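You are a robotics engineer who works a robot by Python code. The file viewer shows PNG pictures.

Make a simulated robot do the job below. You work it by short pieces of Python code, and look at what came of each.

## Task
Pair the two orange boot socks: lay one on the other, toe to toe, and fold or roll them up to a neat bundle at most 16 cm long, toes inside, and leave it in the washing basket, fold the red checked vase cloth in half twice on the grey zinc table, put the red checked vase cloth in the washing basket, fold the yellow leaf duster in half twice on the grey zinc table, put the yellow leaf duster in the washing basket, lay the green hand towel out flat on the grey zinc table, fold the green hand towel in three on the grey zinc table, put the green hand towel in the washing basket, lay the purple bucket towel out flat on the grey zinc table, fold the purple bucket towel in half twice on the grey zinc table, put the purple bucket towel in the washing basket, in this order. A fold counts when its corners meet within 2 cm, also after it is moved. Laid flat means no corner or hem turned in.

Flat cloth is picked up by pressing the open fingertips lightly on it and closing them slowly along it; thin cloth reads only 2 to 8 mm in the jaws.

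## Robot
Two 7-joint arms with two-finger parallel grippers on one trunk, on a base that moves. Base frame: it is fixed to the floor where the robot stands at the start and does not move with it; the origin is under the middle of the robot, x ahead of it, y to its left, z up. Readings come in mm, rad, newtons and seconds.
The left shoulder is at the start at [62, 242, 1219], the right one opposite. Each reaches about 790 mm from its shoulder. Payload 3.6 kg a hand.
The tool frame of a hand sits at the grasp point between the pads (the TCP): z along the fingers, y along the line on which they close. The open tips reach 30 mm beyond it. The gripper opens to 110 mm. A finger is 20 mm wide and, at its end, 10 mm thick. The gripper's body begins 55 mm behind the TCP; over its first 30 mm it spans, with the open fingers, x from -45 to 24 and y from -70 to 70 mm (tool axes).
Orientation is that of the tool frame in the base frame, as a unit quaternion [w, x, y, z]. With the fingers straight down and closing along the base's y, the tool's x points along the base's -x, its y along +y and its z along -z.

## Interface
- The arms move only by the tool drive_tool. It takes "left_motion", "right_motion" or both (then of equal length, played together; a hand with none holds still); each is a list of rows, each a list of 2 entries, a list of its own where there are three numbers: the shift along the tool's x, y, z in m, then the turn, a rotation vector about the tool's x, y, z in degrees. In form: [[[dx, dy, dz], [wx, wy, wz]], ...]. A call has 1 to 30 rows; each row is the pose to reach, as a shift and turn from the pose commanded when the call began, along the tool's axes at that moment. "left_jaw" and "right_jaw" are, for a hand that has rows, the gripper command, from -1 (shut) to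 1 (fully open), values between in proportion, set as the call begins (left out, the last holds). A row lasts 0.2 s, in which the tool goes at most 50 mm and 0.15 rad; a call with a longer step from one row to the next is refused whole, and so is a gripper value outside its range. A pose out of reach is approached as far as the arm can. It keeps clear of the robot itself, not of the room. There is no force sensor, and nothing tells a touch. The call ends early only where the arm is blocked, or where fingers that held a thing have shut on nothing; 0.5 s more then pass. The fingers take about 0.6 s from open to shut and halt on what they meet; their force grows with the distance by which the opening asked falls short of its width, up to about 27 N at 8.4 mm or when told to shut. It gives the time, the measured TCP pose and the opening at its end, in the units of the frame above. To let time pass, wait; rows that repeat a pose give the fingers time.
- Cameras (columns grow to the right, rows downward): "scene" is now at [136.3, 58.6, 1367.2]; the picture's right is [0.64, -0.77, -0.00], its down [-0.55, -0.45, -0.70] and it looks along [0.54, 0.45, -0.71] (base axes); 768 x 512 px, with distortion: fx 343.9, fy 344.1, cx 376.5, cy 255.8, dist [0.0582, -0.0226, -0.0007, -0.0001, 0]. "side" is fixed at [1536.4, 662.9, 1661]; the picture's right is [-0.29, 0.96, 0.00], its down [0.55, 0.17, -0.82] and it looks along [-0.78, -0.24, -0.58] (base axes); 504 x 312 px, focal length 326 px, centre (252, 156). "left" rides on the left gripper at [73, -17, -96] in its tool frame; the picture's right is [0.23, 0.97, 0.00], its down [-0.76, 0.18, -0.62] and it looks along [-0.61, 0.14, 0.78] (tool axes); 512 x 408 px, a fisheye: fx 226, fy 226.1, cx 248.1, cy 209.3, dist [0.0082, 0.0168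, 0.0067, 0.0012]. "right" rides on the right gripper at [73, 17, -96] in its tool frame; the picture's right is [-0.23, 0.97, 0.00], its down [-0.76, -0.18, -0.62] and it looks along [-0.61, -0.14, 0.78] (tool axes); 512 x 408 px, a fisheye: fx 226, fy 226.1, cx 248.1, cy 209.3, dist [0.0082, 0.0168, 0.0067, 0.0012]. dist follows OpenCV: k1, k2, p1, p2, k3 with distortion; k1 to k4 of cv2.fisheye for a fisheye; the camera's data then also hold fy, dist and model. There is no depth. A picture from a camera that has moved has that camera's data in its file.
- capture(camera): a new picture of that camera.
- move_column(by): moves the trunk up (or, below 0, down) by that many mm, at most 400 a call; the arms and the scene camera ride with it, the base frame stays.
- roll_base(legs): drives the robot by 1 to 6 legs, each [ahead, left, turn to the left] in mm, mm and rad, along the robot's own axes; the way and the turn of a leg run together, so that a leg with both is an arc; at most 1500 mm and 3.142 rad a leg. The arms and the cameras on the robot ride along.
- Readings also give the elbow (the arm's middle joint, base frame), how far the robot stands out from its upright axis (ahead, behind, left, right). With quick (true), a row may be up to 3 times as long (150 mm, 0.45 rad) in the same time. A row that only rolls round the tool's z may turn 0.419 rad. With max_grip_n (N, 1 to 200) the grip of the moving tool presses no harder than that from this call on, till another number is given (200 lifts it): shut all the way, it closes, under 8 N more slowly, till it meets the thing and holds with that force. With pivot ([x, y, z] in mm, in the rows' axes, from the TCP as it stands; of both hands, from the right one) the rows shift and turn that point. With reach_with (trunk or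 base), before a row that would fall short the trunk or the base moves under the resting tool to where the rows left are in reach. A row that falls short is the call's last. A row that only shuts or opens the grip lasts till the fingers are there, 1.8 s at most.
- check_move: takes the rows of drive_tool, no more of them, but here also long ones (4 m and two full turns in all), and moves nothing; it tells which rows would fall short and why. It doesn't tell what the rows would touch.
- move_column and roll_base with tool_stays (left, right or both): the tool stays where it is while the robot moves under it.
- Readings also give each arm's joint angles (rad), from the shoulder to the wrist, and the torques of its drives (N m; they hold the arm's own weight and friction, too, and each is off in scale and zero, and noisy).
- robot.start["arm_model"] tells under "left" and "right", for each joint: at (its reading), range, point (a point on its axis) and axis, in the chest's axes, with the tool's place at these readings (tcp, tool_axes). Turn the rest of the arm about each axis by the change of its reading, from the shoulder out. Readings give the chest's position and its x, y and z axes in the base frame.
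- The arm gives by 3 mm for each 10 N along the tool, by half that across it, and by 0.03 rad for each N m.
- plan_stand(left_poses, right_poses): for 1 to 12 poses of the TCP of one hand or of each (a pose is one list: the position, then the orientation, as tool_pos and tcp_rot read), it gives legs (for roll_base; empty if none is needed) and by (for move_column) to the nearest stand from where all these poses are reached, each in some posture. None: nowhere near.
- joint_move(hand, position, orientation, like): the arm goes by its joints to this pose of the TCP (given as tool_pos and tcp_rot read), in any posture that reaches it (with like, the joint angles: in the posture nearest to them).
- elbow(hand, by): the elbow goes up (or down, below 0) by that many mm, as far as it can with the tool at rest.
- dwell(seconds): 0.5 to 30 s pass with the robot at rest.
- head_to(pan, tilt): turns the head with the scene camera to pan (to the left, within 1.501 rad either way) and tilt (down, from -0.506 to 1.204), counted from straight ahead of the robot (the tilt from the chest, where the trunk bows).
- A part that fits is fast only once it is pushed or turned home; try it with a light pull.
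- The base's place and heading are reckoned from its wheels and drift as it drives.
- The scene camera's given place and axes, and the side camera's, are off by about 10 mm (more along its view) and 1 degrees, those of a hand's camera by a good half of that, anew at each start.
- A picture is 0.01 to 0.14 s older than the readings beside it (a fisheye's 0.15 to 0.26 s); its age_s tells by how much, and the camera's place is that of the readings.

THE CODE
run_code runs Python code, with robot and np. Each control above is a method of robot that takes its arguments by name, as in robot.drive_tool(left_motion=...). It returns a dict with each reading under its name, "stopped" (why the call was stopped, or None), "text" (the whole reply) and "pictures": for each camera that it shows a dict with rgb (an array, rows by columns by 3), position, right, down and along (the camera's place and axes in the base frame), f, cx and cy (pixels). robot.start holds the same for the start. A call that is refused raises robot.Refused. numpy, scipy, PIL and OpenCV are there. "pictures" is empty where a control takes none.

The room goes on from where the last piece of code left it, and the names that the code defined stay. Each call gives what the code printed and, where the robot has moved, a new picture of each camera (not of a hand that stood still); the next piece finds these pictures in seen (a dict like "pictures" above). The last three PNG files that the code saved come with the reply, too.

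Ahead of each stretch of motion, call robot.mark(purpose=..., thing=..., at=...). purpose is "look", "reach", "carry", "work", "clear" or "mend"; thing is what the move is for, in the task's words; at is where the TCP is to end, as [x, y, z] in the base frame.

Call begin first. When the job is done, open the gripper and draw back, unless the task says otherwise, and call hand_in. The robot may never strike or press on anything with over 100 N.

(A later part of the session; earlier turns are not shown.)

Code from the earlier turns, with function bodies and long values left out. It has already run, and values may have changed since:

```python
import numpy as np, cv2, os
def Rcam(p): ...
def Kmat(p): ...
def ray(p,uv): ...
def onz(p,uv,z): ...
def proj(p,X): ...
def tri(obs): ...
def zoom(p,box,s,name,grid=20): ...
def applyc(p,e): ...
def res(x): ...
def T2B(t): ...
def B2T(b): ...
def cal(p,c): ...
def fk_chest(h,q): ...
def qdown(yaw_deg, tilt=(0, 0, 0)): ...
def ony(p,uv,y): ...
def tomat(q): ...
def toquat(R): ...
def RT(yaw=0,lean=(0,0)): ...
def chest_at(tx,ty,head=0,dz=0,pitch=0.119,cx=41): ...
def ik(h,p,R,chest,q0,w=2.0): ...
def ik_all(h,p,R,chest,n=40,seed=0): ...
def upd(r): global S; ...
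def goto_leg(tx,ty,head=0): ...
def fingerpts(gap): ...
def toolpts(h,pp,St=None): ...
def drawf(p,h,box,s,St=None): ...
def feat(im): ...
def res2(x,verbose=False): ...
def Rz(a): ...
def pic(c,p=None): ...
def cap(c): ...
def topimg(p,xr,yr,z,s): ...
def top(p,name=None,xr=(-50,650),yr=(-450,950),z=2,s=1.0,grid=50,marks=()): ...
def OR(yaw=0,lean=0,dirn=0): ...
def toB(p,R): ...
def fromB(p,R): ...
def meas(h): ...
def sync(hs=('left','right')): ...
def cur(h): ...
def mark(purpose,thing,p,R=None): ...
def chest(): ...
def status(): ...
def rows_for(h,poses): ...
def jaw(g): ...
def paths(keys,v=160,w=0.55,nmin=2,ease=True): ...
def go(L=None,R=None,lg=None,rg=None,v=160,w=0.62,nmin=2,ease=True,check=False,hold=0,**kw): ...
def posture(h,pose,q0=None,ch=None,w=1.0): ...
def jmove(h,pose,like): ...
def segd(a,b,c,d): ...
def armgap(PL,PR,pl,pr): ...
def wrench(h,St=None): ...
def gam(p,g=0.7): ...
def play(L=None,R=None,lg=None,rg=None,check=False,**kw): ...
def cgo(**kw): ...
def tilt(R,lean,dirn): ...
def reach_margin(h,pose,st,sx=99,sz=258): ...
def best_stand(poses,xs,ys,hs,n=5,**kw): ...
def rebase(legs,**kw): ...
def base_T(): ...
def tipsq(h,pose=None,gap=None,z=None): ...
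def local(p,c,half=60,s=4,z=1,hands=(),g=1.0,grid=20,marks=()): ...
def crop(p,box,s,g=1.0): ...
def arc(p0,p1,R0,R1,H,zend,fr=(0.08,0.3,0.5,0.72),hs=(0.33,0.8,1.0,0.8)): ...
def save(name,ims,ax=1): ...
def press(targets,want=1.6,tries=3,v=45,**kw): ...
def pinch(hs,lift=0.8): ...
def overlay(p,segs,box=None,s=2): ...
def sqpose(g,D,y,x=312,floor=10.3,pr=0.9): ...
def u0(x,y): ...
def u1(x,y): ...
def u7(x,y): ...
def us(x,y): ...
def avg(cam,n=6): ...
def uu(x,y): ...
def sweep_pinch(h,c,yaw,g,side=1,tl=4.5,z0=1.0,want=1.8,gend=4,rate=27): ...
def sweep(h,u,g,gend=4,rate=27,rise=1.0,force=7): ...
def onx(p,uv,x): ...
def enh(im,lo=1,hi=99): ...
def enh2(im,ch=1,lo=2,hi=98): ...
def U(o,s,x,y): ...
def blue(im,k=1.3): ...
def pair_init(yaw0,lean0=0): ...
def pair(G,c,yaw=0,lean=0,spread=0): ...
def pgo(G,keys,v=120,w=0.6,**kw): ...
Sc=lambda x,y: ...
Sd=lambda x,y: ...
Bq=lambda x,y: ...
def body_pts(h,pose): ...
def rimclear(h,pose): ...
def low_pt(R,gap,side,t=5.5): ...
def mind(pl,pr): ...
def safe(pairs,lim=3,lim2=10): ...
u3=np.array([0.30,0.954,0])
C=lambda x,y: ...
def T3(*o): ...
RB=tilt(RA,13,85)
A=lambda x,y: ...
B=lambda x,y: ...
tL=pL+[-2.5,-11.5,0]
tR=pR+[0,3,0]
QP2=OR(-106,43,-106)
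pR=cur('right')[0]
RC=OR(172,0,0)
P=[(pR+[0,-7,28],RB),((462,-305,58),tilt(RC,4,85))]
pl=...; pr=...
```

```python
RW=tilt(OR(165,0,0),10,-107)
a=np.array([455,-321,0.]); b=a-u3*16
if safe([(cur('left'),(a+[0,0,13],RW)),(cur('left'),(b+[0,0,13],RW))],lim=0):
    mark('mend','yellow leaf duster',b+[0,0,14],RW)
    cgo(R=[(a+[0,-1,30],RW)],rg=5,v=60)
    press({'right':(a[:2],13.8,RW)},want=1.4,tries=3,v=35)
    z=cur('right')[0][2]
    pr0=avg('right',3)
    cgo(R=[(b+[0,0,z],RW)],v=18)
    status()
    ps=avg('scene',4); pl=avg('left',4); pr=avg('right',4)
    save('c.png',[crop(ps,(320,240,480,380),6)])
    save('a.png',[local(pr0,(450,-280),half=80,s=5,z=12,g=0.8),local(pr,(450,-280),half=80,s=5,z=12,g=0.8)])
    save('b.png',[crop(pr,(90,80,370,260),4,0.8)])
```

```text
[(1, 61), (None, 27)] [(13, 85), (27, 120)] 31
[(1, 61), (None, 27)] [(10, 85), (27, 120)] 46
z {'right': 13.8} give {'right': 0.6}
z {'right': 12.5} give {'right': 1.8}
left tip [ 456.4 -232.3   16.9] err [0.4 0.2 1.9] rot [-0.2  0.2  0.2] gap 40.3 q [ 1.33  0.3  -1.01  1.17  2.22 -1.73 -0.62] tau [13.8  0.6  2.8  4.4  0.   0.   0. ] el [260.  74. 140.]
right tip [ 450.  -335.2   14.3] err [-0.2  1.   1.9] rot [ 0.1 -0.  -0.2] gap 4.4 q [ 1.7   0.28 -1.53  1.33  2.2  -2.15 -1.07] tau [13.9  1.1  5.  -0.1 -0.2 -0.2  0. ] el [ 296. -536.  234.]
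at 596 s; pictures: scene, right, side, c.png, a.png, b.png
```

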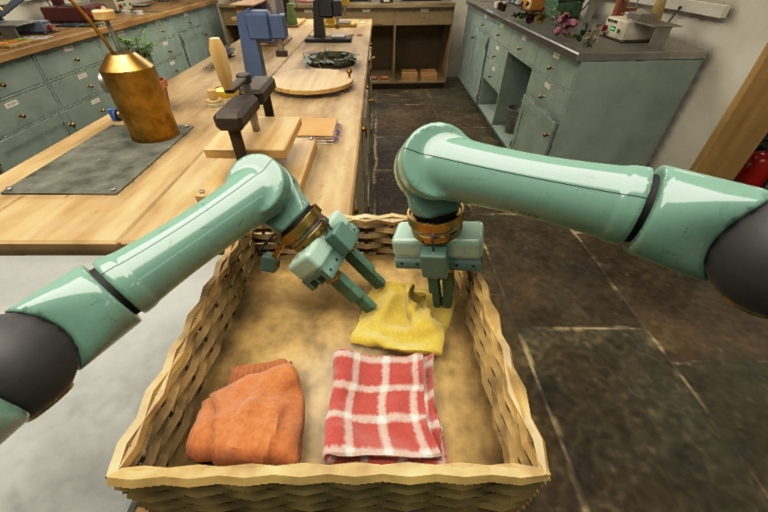

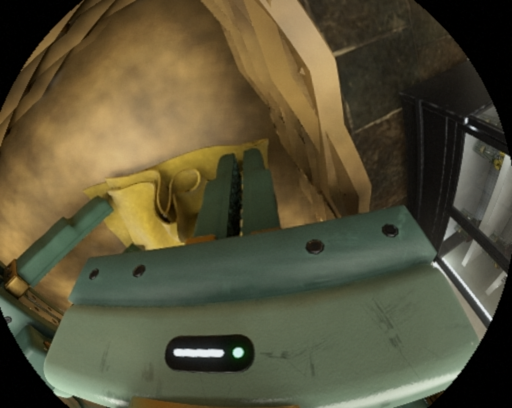

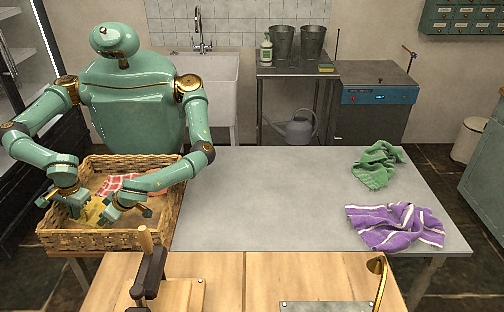

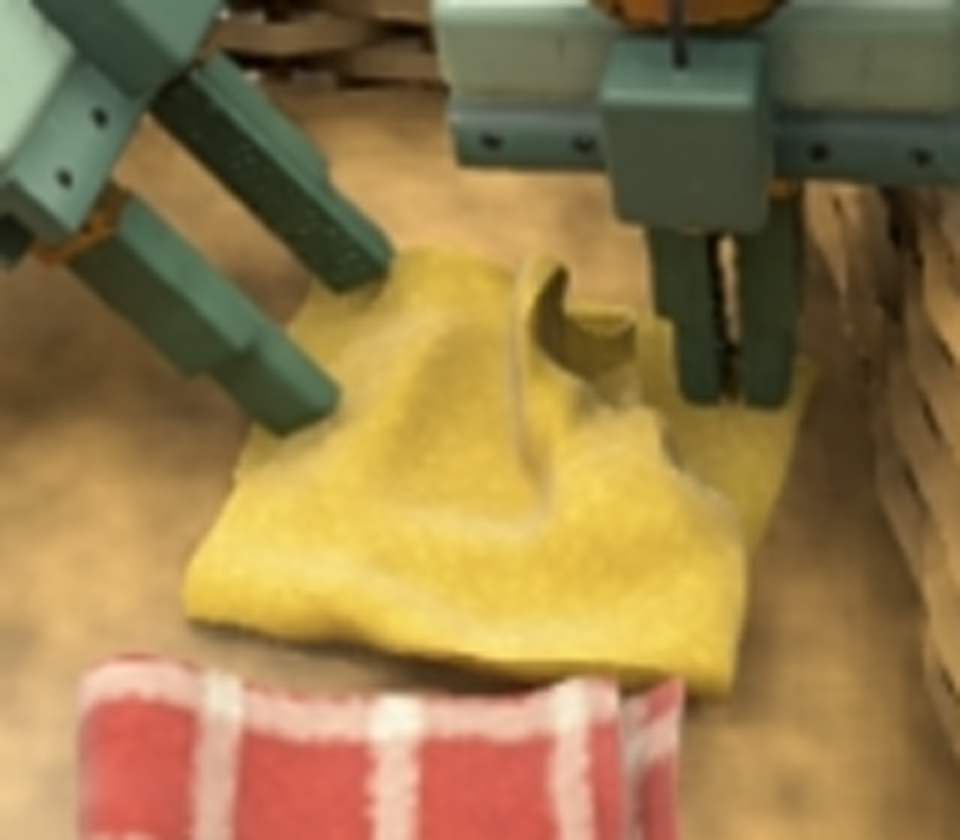

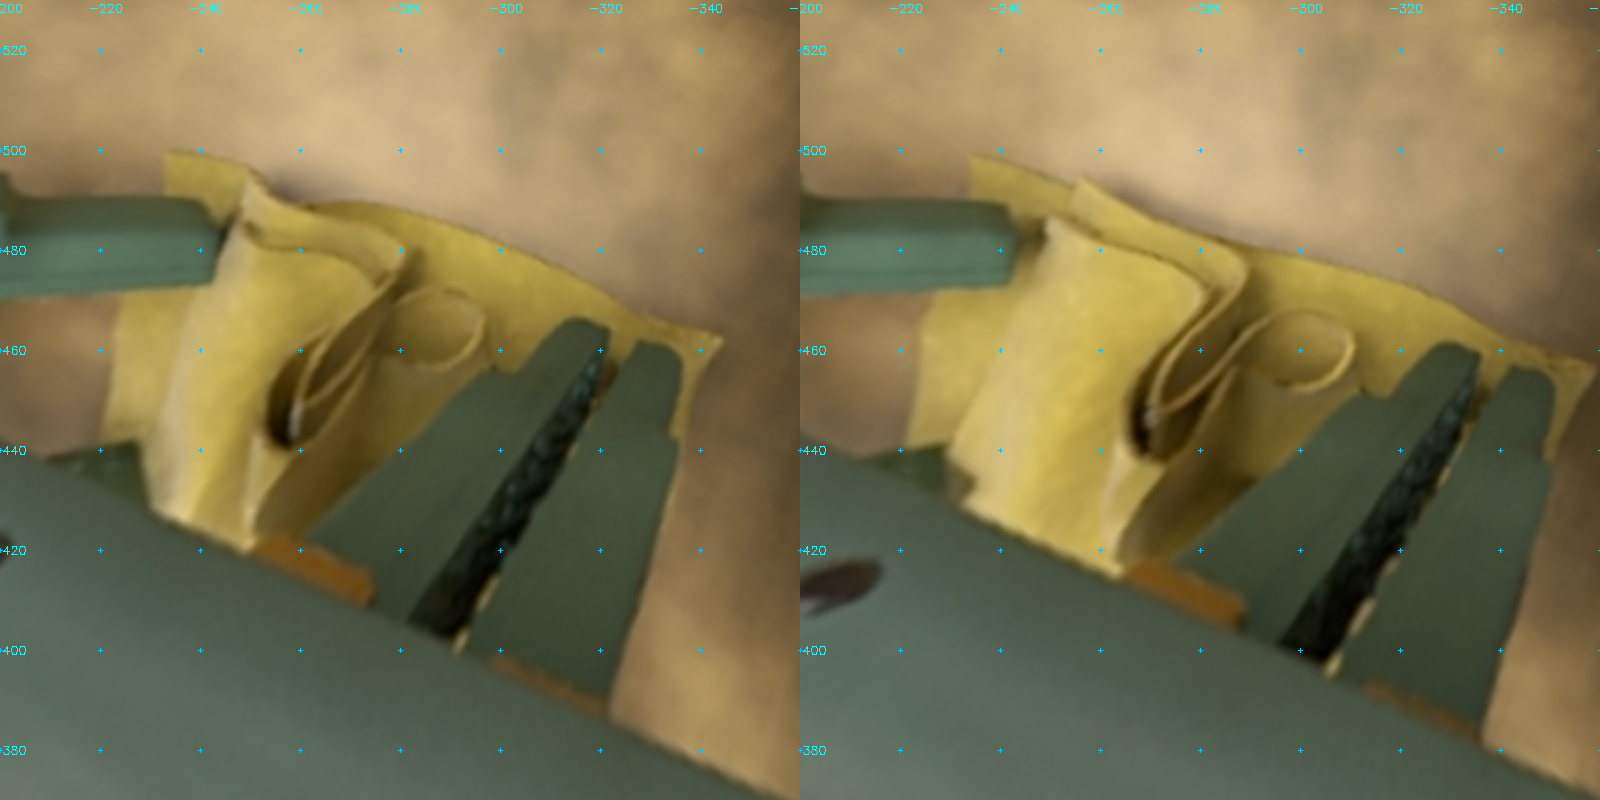

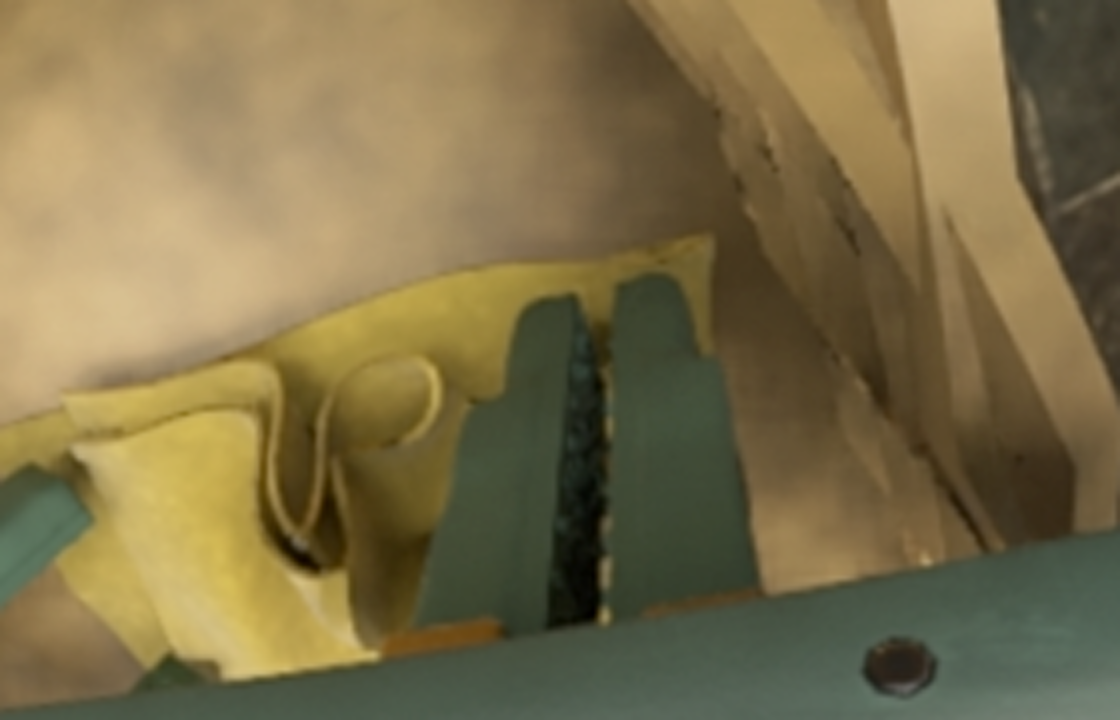

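```python
pL,RL=cur('left'); pR=cur('right')[0]
RW0=OR(165,0,0)
tR=pR+[0,0,-1.6]
QD=OR(-112,38,-112)
h1=(pL+[0,1,17],RL); h2=((456,-258,42),QD)
print(safe([(((455,-272,20),QD),(tR,RW0))],lim=0))
if safe([(h1,(tR,RW0)),(h2,(tR,RW0))],lim=0):
    mark('mend','yellow leaf duster',h2[0],QD)
    cgo(L=[h1,h2],R=[(tR,RW0),(tR,RW0)],v=50)
    status()
    ps=avg('scene',4); pl=avg('left',6); pr=avg('right',6)
    save('c.png',[crop(pl,(150,120,350,240),5)])
    save('a.png',[local(pl,(460,-260),half=70,s=6,z=17,hands=('left',)),local(pr,(460,-260),half=70,s=6,z=17,g=0.8,hands=('left',))])
    save('b.png',[crop(pr,(70,110,270,250),5,0.8)])
```

```text
[(15, 72), (None, 45)] [(3, 96), (28, 121)] 12
True
[(18, 78), (None, 44)] [(3, 96), (28, 121)] 65
[(37, 94), (None, 67)] [(3, 96), (28, 121)] 26
left tip [ 456.4 -258.    42.3] err [0.4 0.  0.3] rot [0.  0.  0.3] gap 40.3 q [ 1.45  0.19 -1.06  1.08  2.26 -1.84 -0.58] tau [15.7 -0.1  3.7  4.8  0.3  0.6  0.1] el [278.  39. 171.]
right tip [ 449.7 -336.2   12. ] err [-0.5  0.   1.1] rot [-0.1  0.1 -0. ] gap 4.4 q [ 1.62  0.4  -1.42  1.46  2.09 -2.02 -1.15] tau [14.6 -0.2  6.4  0.5 -0.1  0.1 -0. ] el [ 284. -573.  217.]
at 597 s; pictures: scene, right, left, side, c.png, a.png, b.png
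```

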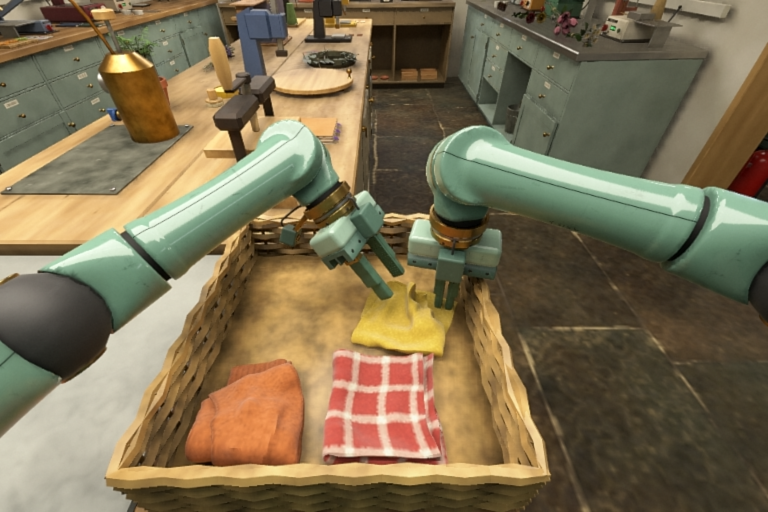

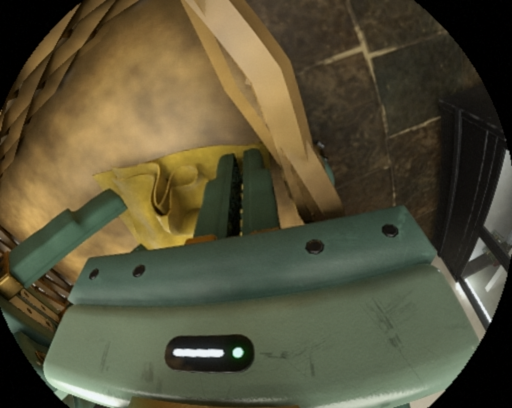

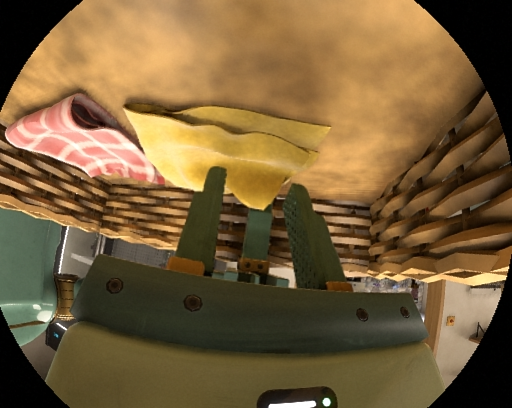

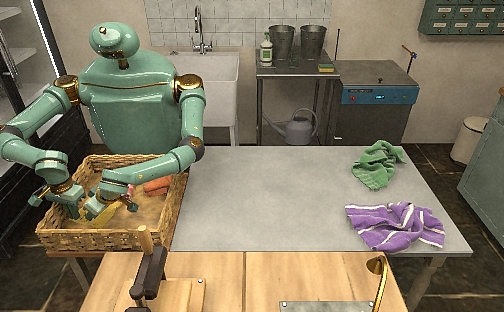

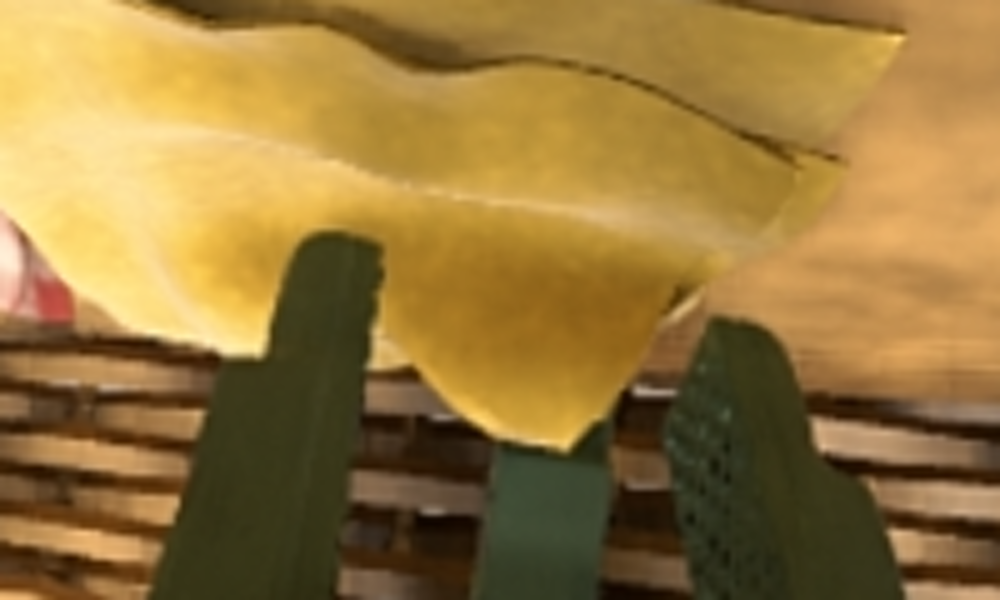

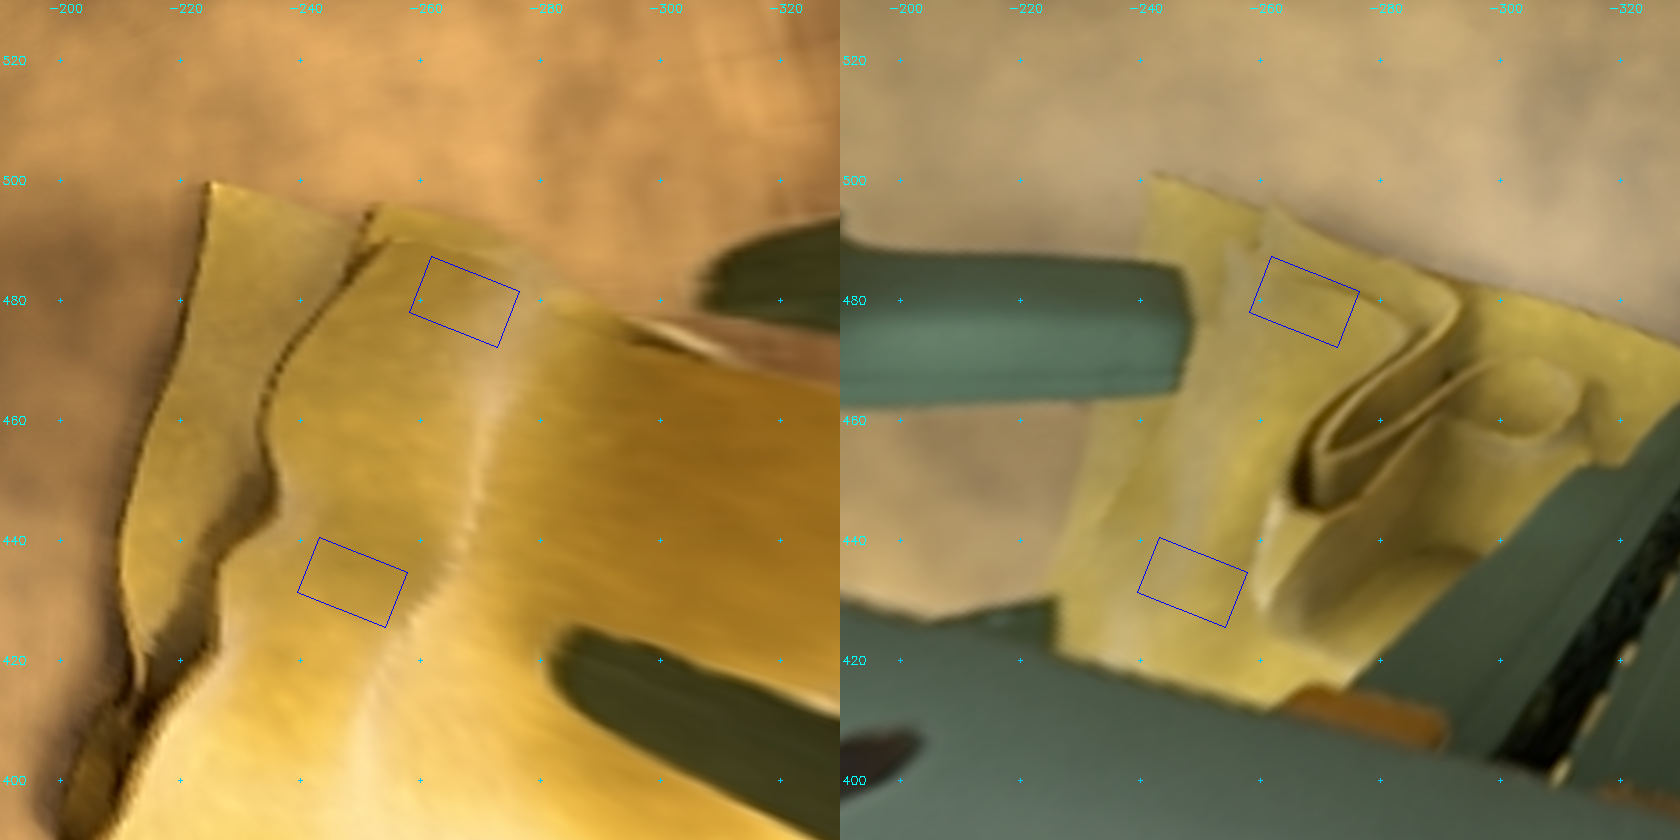

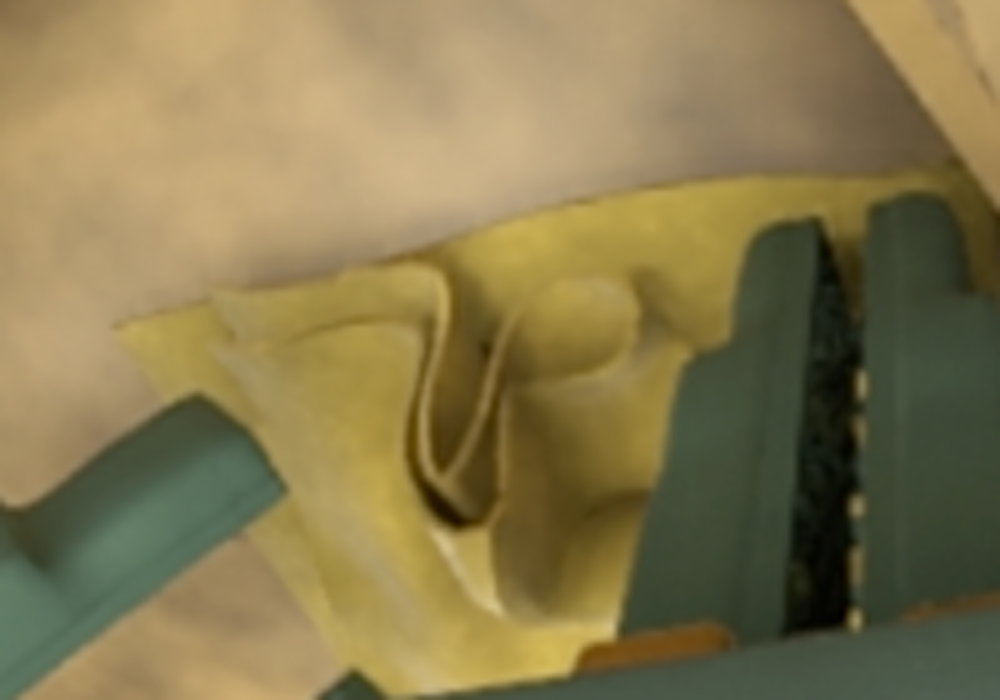

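```python
pR=cur('right')[0]; tR=pR+[0,0,-1.0]
a=np.array([457,-264,0.]); d=np.array([0.34,0.94,0]); b=a+d*20.5
QE=OR(-100,38,-100)
if safe([((a+[0,0,17],QD),(tR,RW0)),((b+[0,0,17],QE),(tR,RW0))],lim=0):
    mark('mend','yellow leaf duster',b+[0,0,18],QE)
    cgo(L=[(a+[0,0,28],QD)],R=[(tR,RW0)],v=50)
    press({'left':(a[:2],17.8,QD)},want=1.5,tries=3,v=30)
    z=cur('left')[0][2]
    pl0=avg('left',3); pr0=avg('right',3)
    cgo(L=[(b+[0,0,z],QE)],v=18)
    status()
    ps=avg('scene',4); pl=avg('left',6); pr=avg('right',6)
    save('c.png',[crop(ps,(320,240,480,380),6)])
    save('a.png',[crop(pl0,(110,130,350,240),4),crop(pl,(110,130,350,240),4)],ax=0)
    save('b.png',[crop(pr0,(70,110,270,250),4,0.8),crop(pr,(70,110,270,250),4,0.8)])
```

```text
[(-12, 69), (None, 42)] [(2, 95), (27, 120)] 20
[(None, 69), (None, 42)] [(2, 95), (27, 120)] 42
at 597 s; pictures: none, as the robot has not moved
```

```python
for yw in (-112,-109,-106):
    Bp,Cp=body_pts('left',(a+[0,0,17],OR(yw,38,yw))); m=Bp[:,2]<100
    print(yw,Bp[m][np.argmax(Bp[m][:,0])].round())
```

```text
-112 [ 546. -213.   81.]
-109 [ 544. -209.   81.]
-106 [ 541. -204.   81.]
at 597 s; pictures: none, as the robot has not moved
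```

```python
QD=OR(-110,38,-110); QE=OR(-99,38,-99)
if safe([((a+[0,0,17],QD),(tR,RW0)),((b+[0,0,17],QE),(tR,RW0))],lim=0):
    mark('mend','yellow leaf duster',b+[0,0,18],QE)
    cgo(L=[(a+[0,0,28],QD)],R=[(tR,RW0)],v=50)
    press({'left':(a[:2],17.8,QD)},want=1.5,tries=3,v=30)
    z=cur('left')[0][2]
    pl0=avg('left',3); pr0=avg('right',3)
    cgo(L=[(b+[0,0,z],QE)],v=18)
    status()
    ps=avg('scene',4); pl=avg('left',6); pr=avg('right',6)
    save('c.png',[crop(ps,(320,240,480,380),6)])
    save('a.png',[crop(pl0,(110,130,350,240),4),crop(pl,(110,130,350,240),4)],ax=0)
    save('b.png',[crop(pr0,(70,110,270,250),4,0.8),crop(pr,(70,110,270,250),4,0.8)])
```

```text
[(12, 69), (None, 42)] [(2, 95), (27, 120)] 21
[(None, 69), (None, 42)] [(2, 95), (27, 120)] 41
z {'left': 17.8} give {'left': 1.3}
left tip [ 463.8 -244.1   18.9] err [-0.2  0.6  1.1] rot [ 0.1 -0.1 -0. ] gap 40.3 q [ 1.36  0.29 -1.06  1.25  2.09 -1.65 -0.45] tau [14.8  0.8  3.6  4.7  0.1  0.3  0.1] el [263.  71. 148.]
right tip [ 450.  -335.9   11.8] err [-0.2  0.3  1.9] rot [ 0.   0.1 -0. ] gap 4.4 q [ 1.62  0.4  -1.42  1.46  2.09 -2.01 -1.15] tau [14.1  0.2  5.8  0.5 -0.2 -0.  -0. ] el [ 284. -572.  217.]
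at 601 s; pictures: scene, left, side, c.png, a.png, b.png
```

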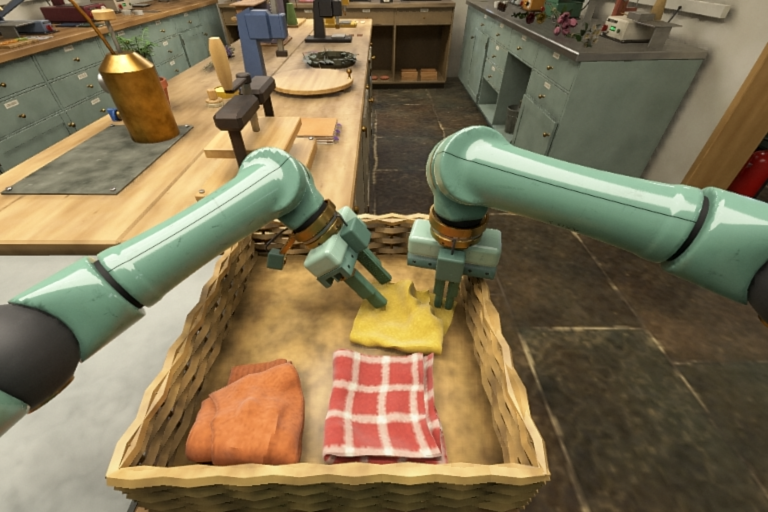

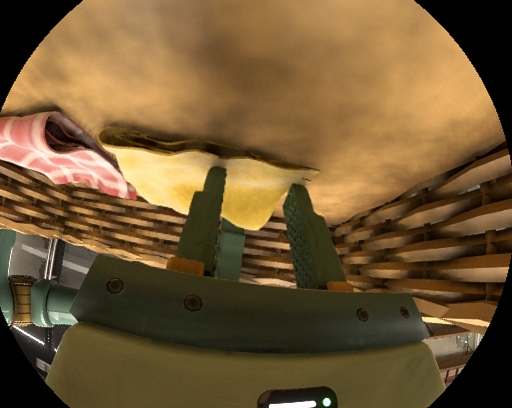

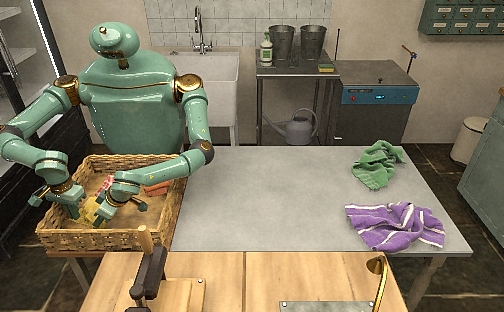

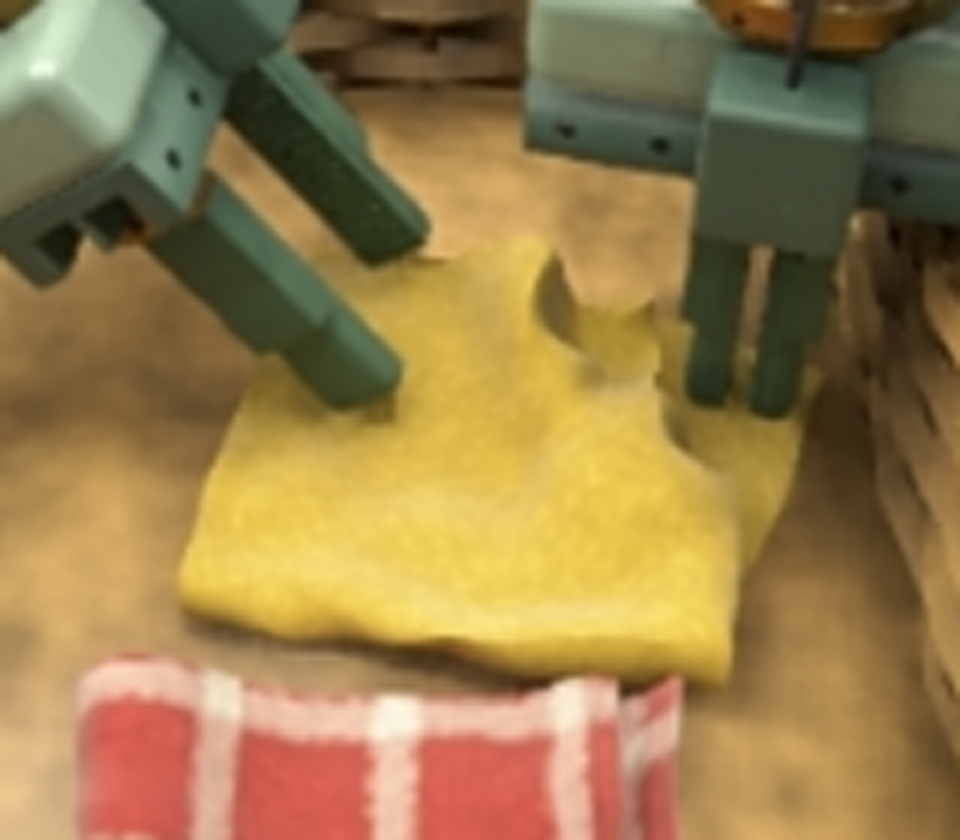

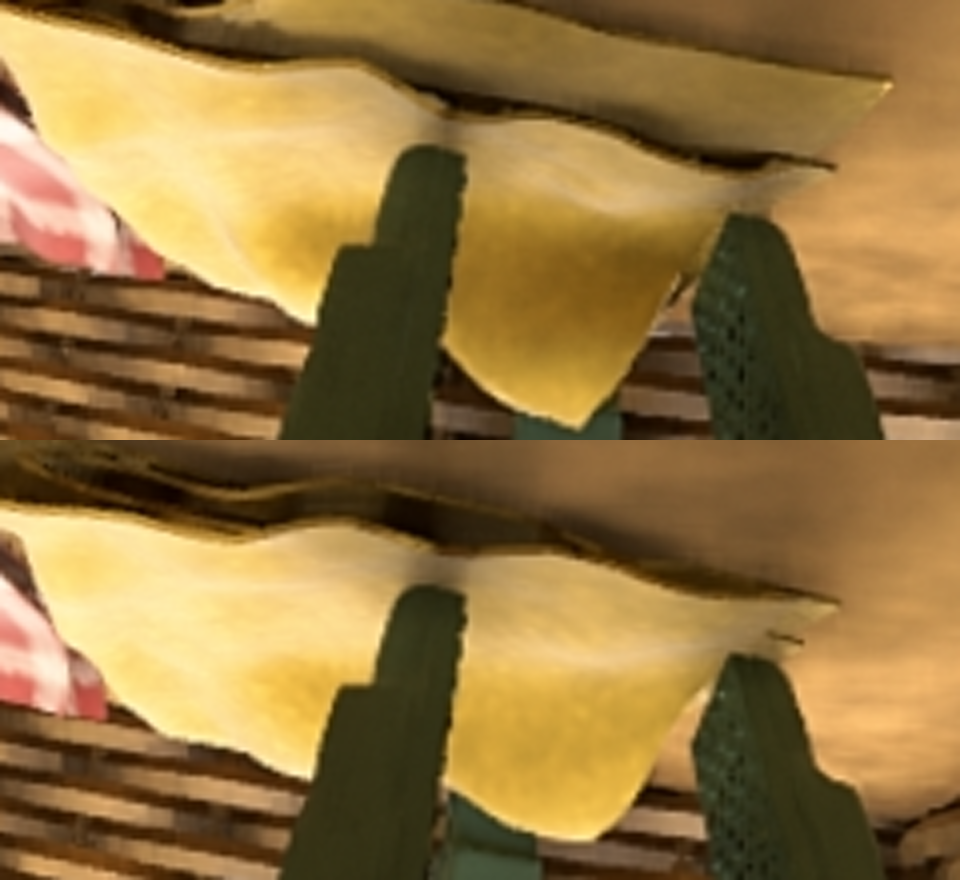

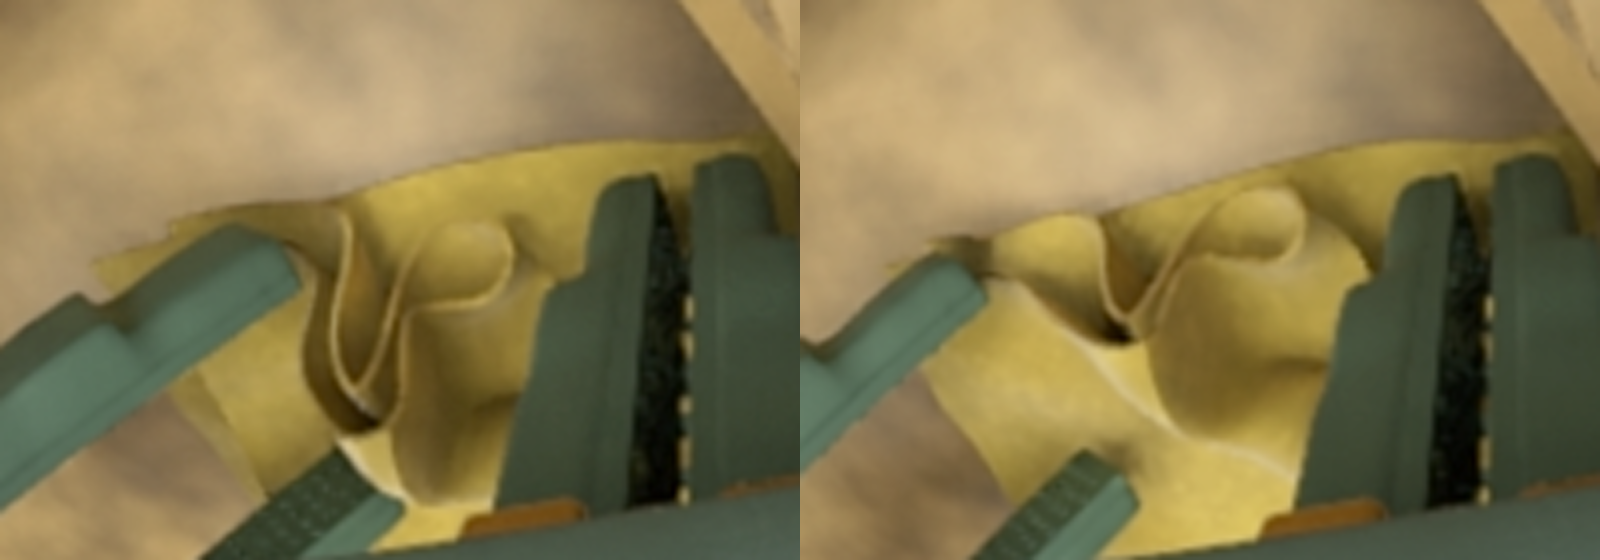

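```python
pR=cur('right')[0]
RW=tilt(OR(166,0,0),12,-104)
P=[(pR+[0,0,22],RW0),((453,-316,48),RW)]
if safe([(cur('left'),q) for q in P+[((452,-311,16),RW)]],lim=0):
    mark('mend','yellow leaf duster',P[-1][0],RW)
    cgo(R=P,v=60)
    ps=avg('scene',4); pr=avg('right',6)
    save('c.png',[crop(ps,(320,240,480,380),6)])
    save('a.png',[local(pr,(450,-290),half=80,s=5,z=16,g=0.8,hands=('right',)),local(ps,(450,-290),half=80,s=5,z=16,hands=('right',))])
```

```text
[(None, 70), (None, 43)] [(24, 117), (49, 142)] 41
[(None, 70), (None, 43)] [(49, 118), (62, 155)] 8
[(None, 70), (None, 43)] [(19, 86), (30, 123)] 7
at 601 s; pictures: none, as the robot has not moved
```

```python
RW=tilt(OR(166,0,0),4,-104)
P=[(pR+[0,0,22],RW0),((453,-316,45),RW)]
if safe([(cur('left'),q) for q in P+[((452,-311,15),RW)]],lim=0):
    mark('mend','yellow leaf duster',P[-1][0],RW)
    cgo(R=P,v=60)
    ps=avg('scene',4); pr=avg('right',6)
    save('c.png',[crop(ps,(320,240,480,380),6)])
    save('a.png',[local(pr,(450,-290),half=80,s=5,z=16,g=0.8,hands=('right',)),local(ps,(450,-290),half=80,s=5,z=16,hands=('right',))])
```

```text
[(None, 70), (None, 43)] [(24, 117), (49, 142)] 41
[(None, 70), (None, 43)] [(40, 125), (61, 154)] 21
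[(None, 70), (None, 43)] [(11, 95), (31, 124)] 11
at 602 s; pictures: scene, right, side, c.png, a.png
```

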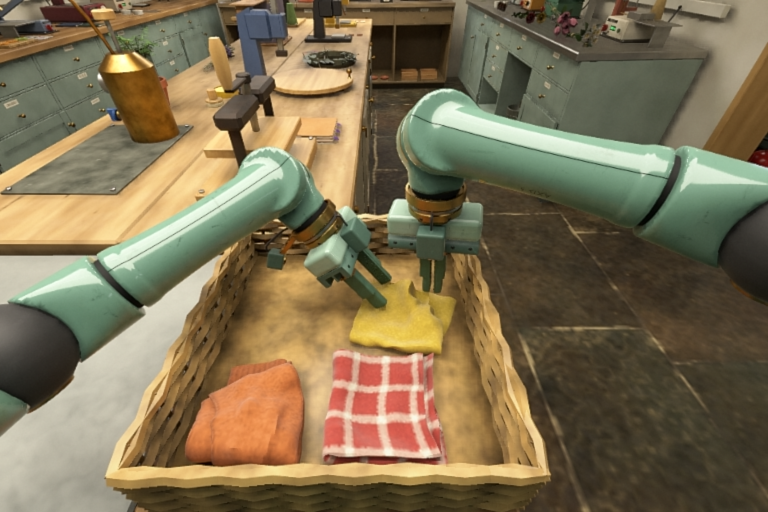

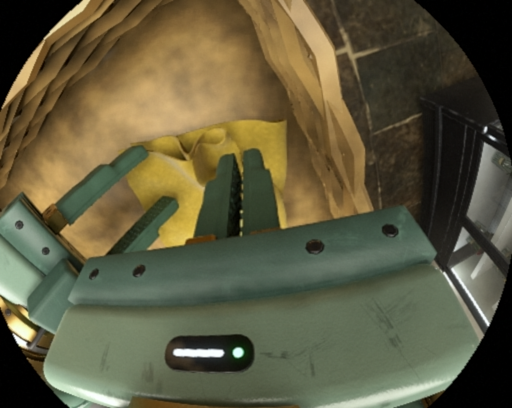

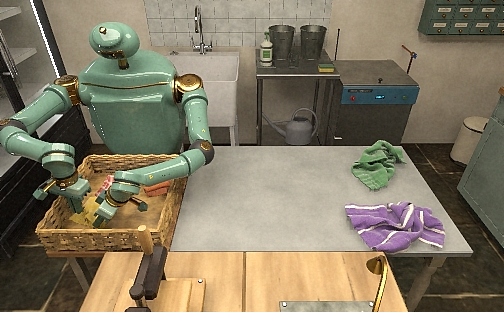

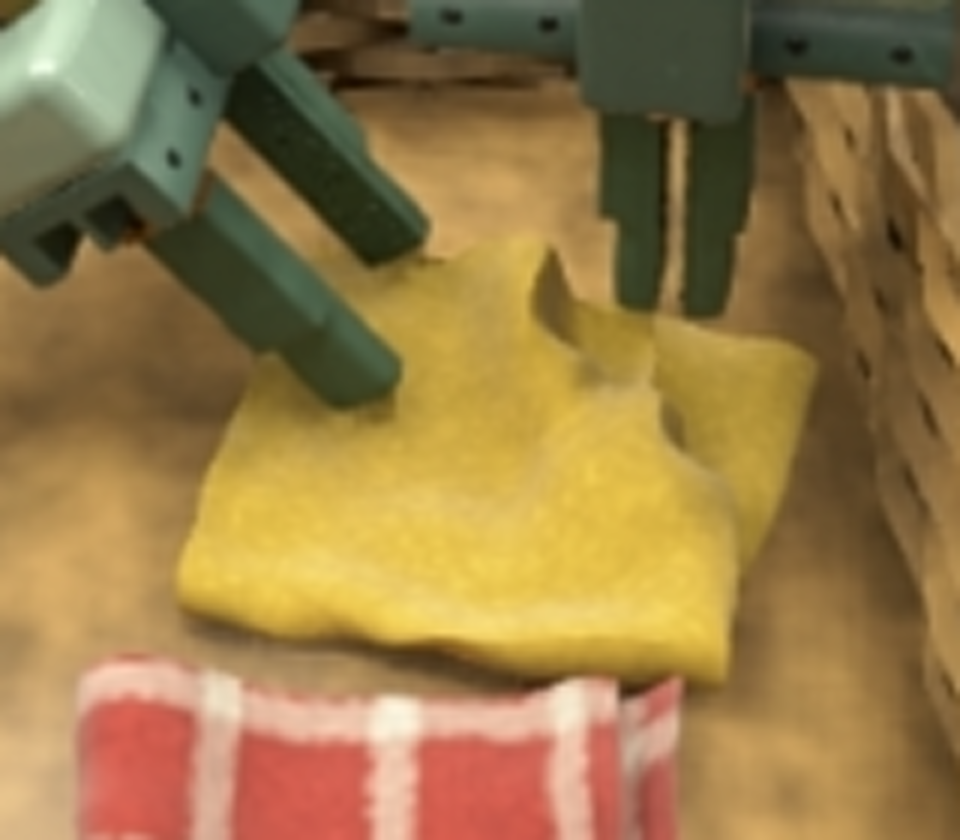

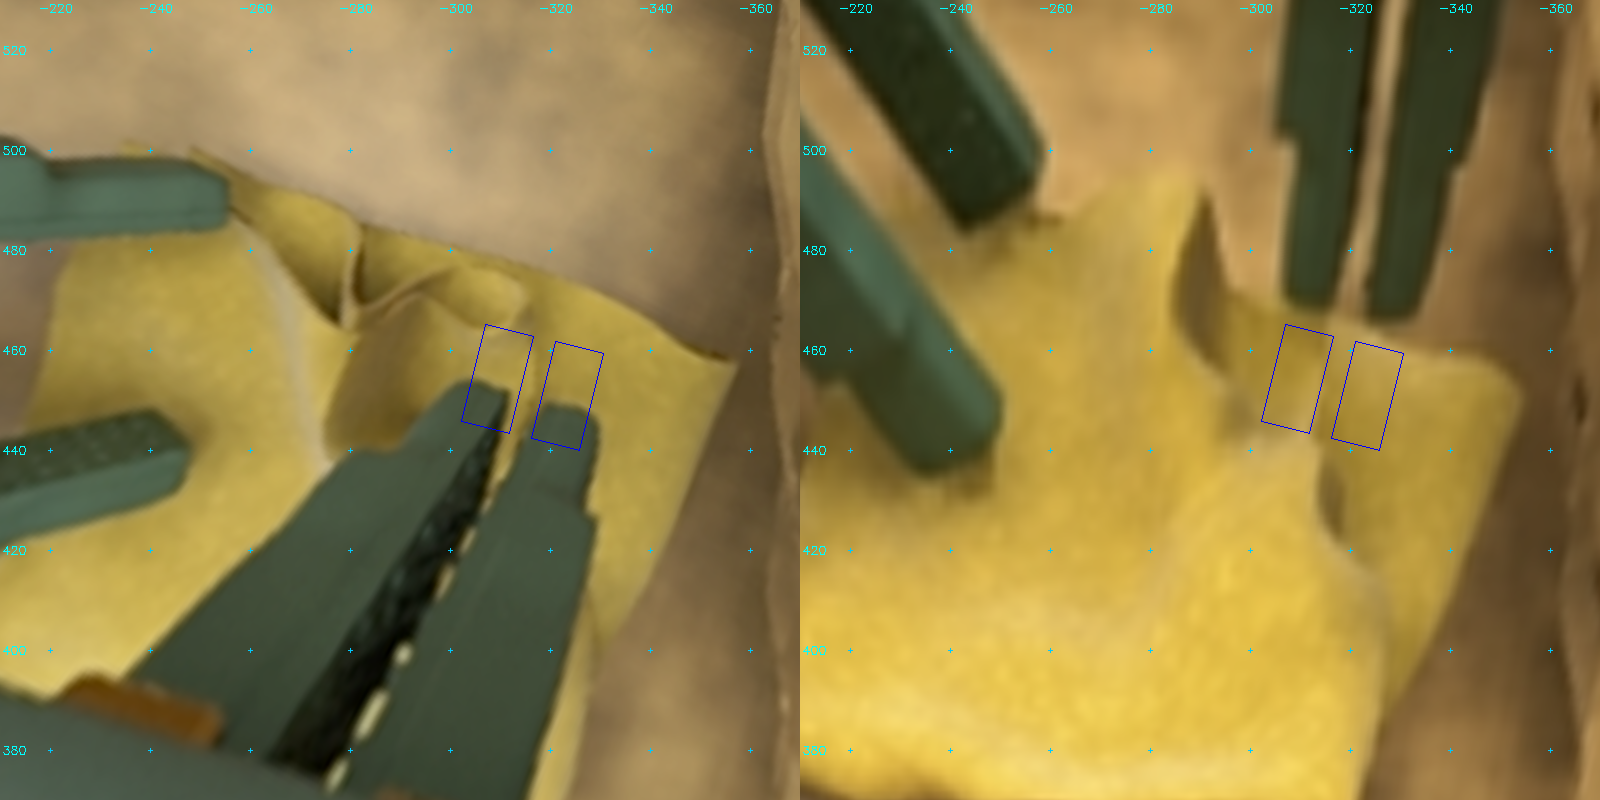

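```python
pL,RL=cur('left'); tL=pL+[0,0,-0.8]
a=np.array([455,-312,0.]); b=a-np.array([0.2,0.98,0])*33
if safe([((tL,RL),(a+[0,0,14],RW)),((tL,RL),(b+[0,0,14],RW))],lim=0):
    mark('mend','yellow leaf duster',b+[0,0,15],RW)
    cgo(L=[(tL,RL)],R=[(a+[0,0,30],RW)],v=50)
    press({'right':(a[:2],14.5,RW)},want=1.0,tries=3,v=30)
    z=cur('right')[0][2]
    cgo(R=[(b+[0,0,z],RW)],v=22)
    status()
    ps=avg('scene',4); pl=avg('left',6); pr=avg('right',6)
    save('c.png',[crop(ps,(320,240,480,380),6)])
    save('a.png',[crop(pl,(110,130,350,240),4)],ax=0)
    save('b.png',[crop(pr,(60,110,300,250),5,0.8)])
```

```text
[(None, 69), (None, 42)] [(10, 94), (30, 123)] 11
[(None, 69), (None, 42)] [(7, 94), (30, 123)] 43
z {'right': 14.5} give {'right': 0.4}
z {'right': 13.4} give {'right': 1.4}
left tip [ 464.2 -244.1   18.5] err [0.2 0.6 1.5] rot [ 0. -0. -0.] gap 40.3 q [ 1.36  0.29 -1.06  1.24  2.09 -1.65 -0.45] tau [14.4  0.3  3.2  3.7 -0.1  0.1  0. ] el [264.  71. 148.]
right tip [ 448.6 -343.5   14.8] err [0.2 0.9 1.4] rot [ 0.3 -0.3  0.1] gap 4.7 q [ 1.66  0.39 -1.46  1.44  2.13 -2.07 -1.13] tau [14.4  1.   6.2  0.2 -0.4 -0.4  0. ] el [ 287. -568.  225.]
at 607 s; pictures: scene, right, side, c.png, a.png, b.png
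```

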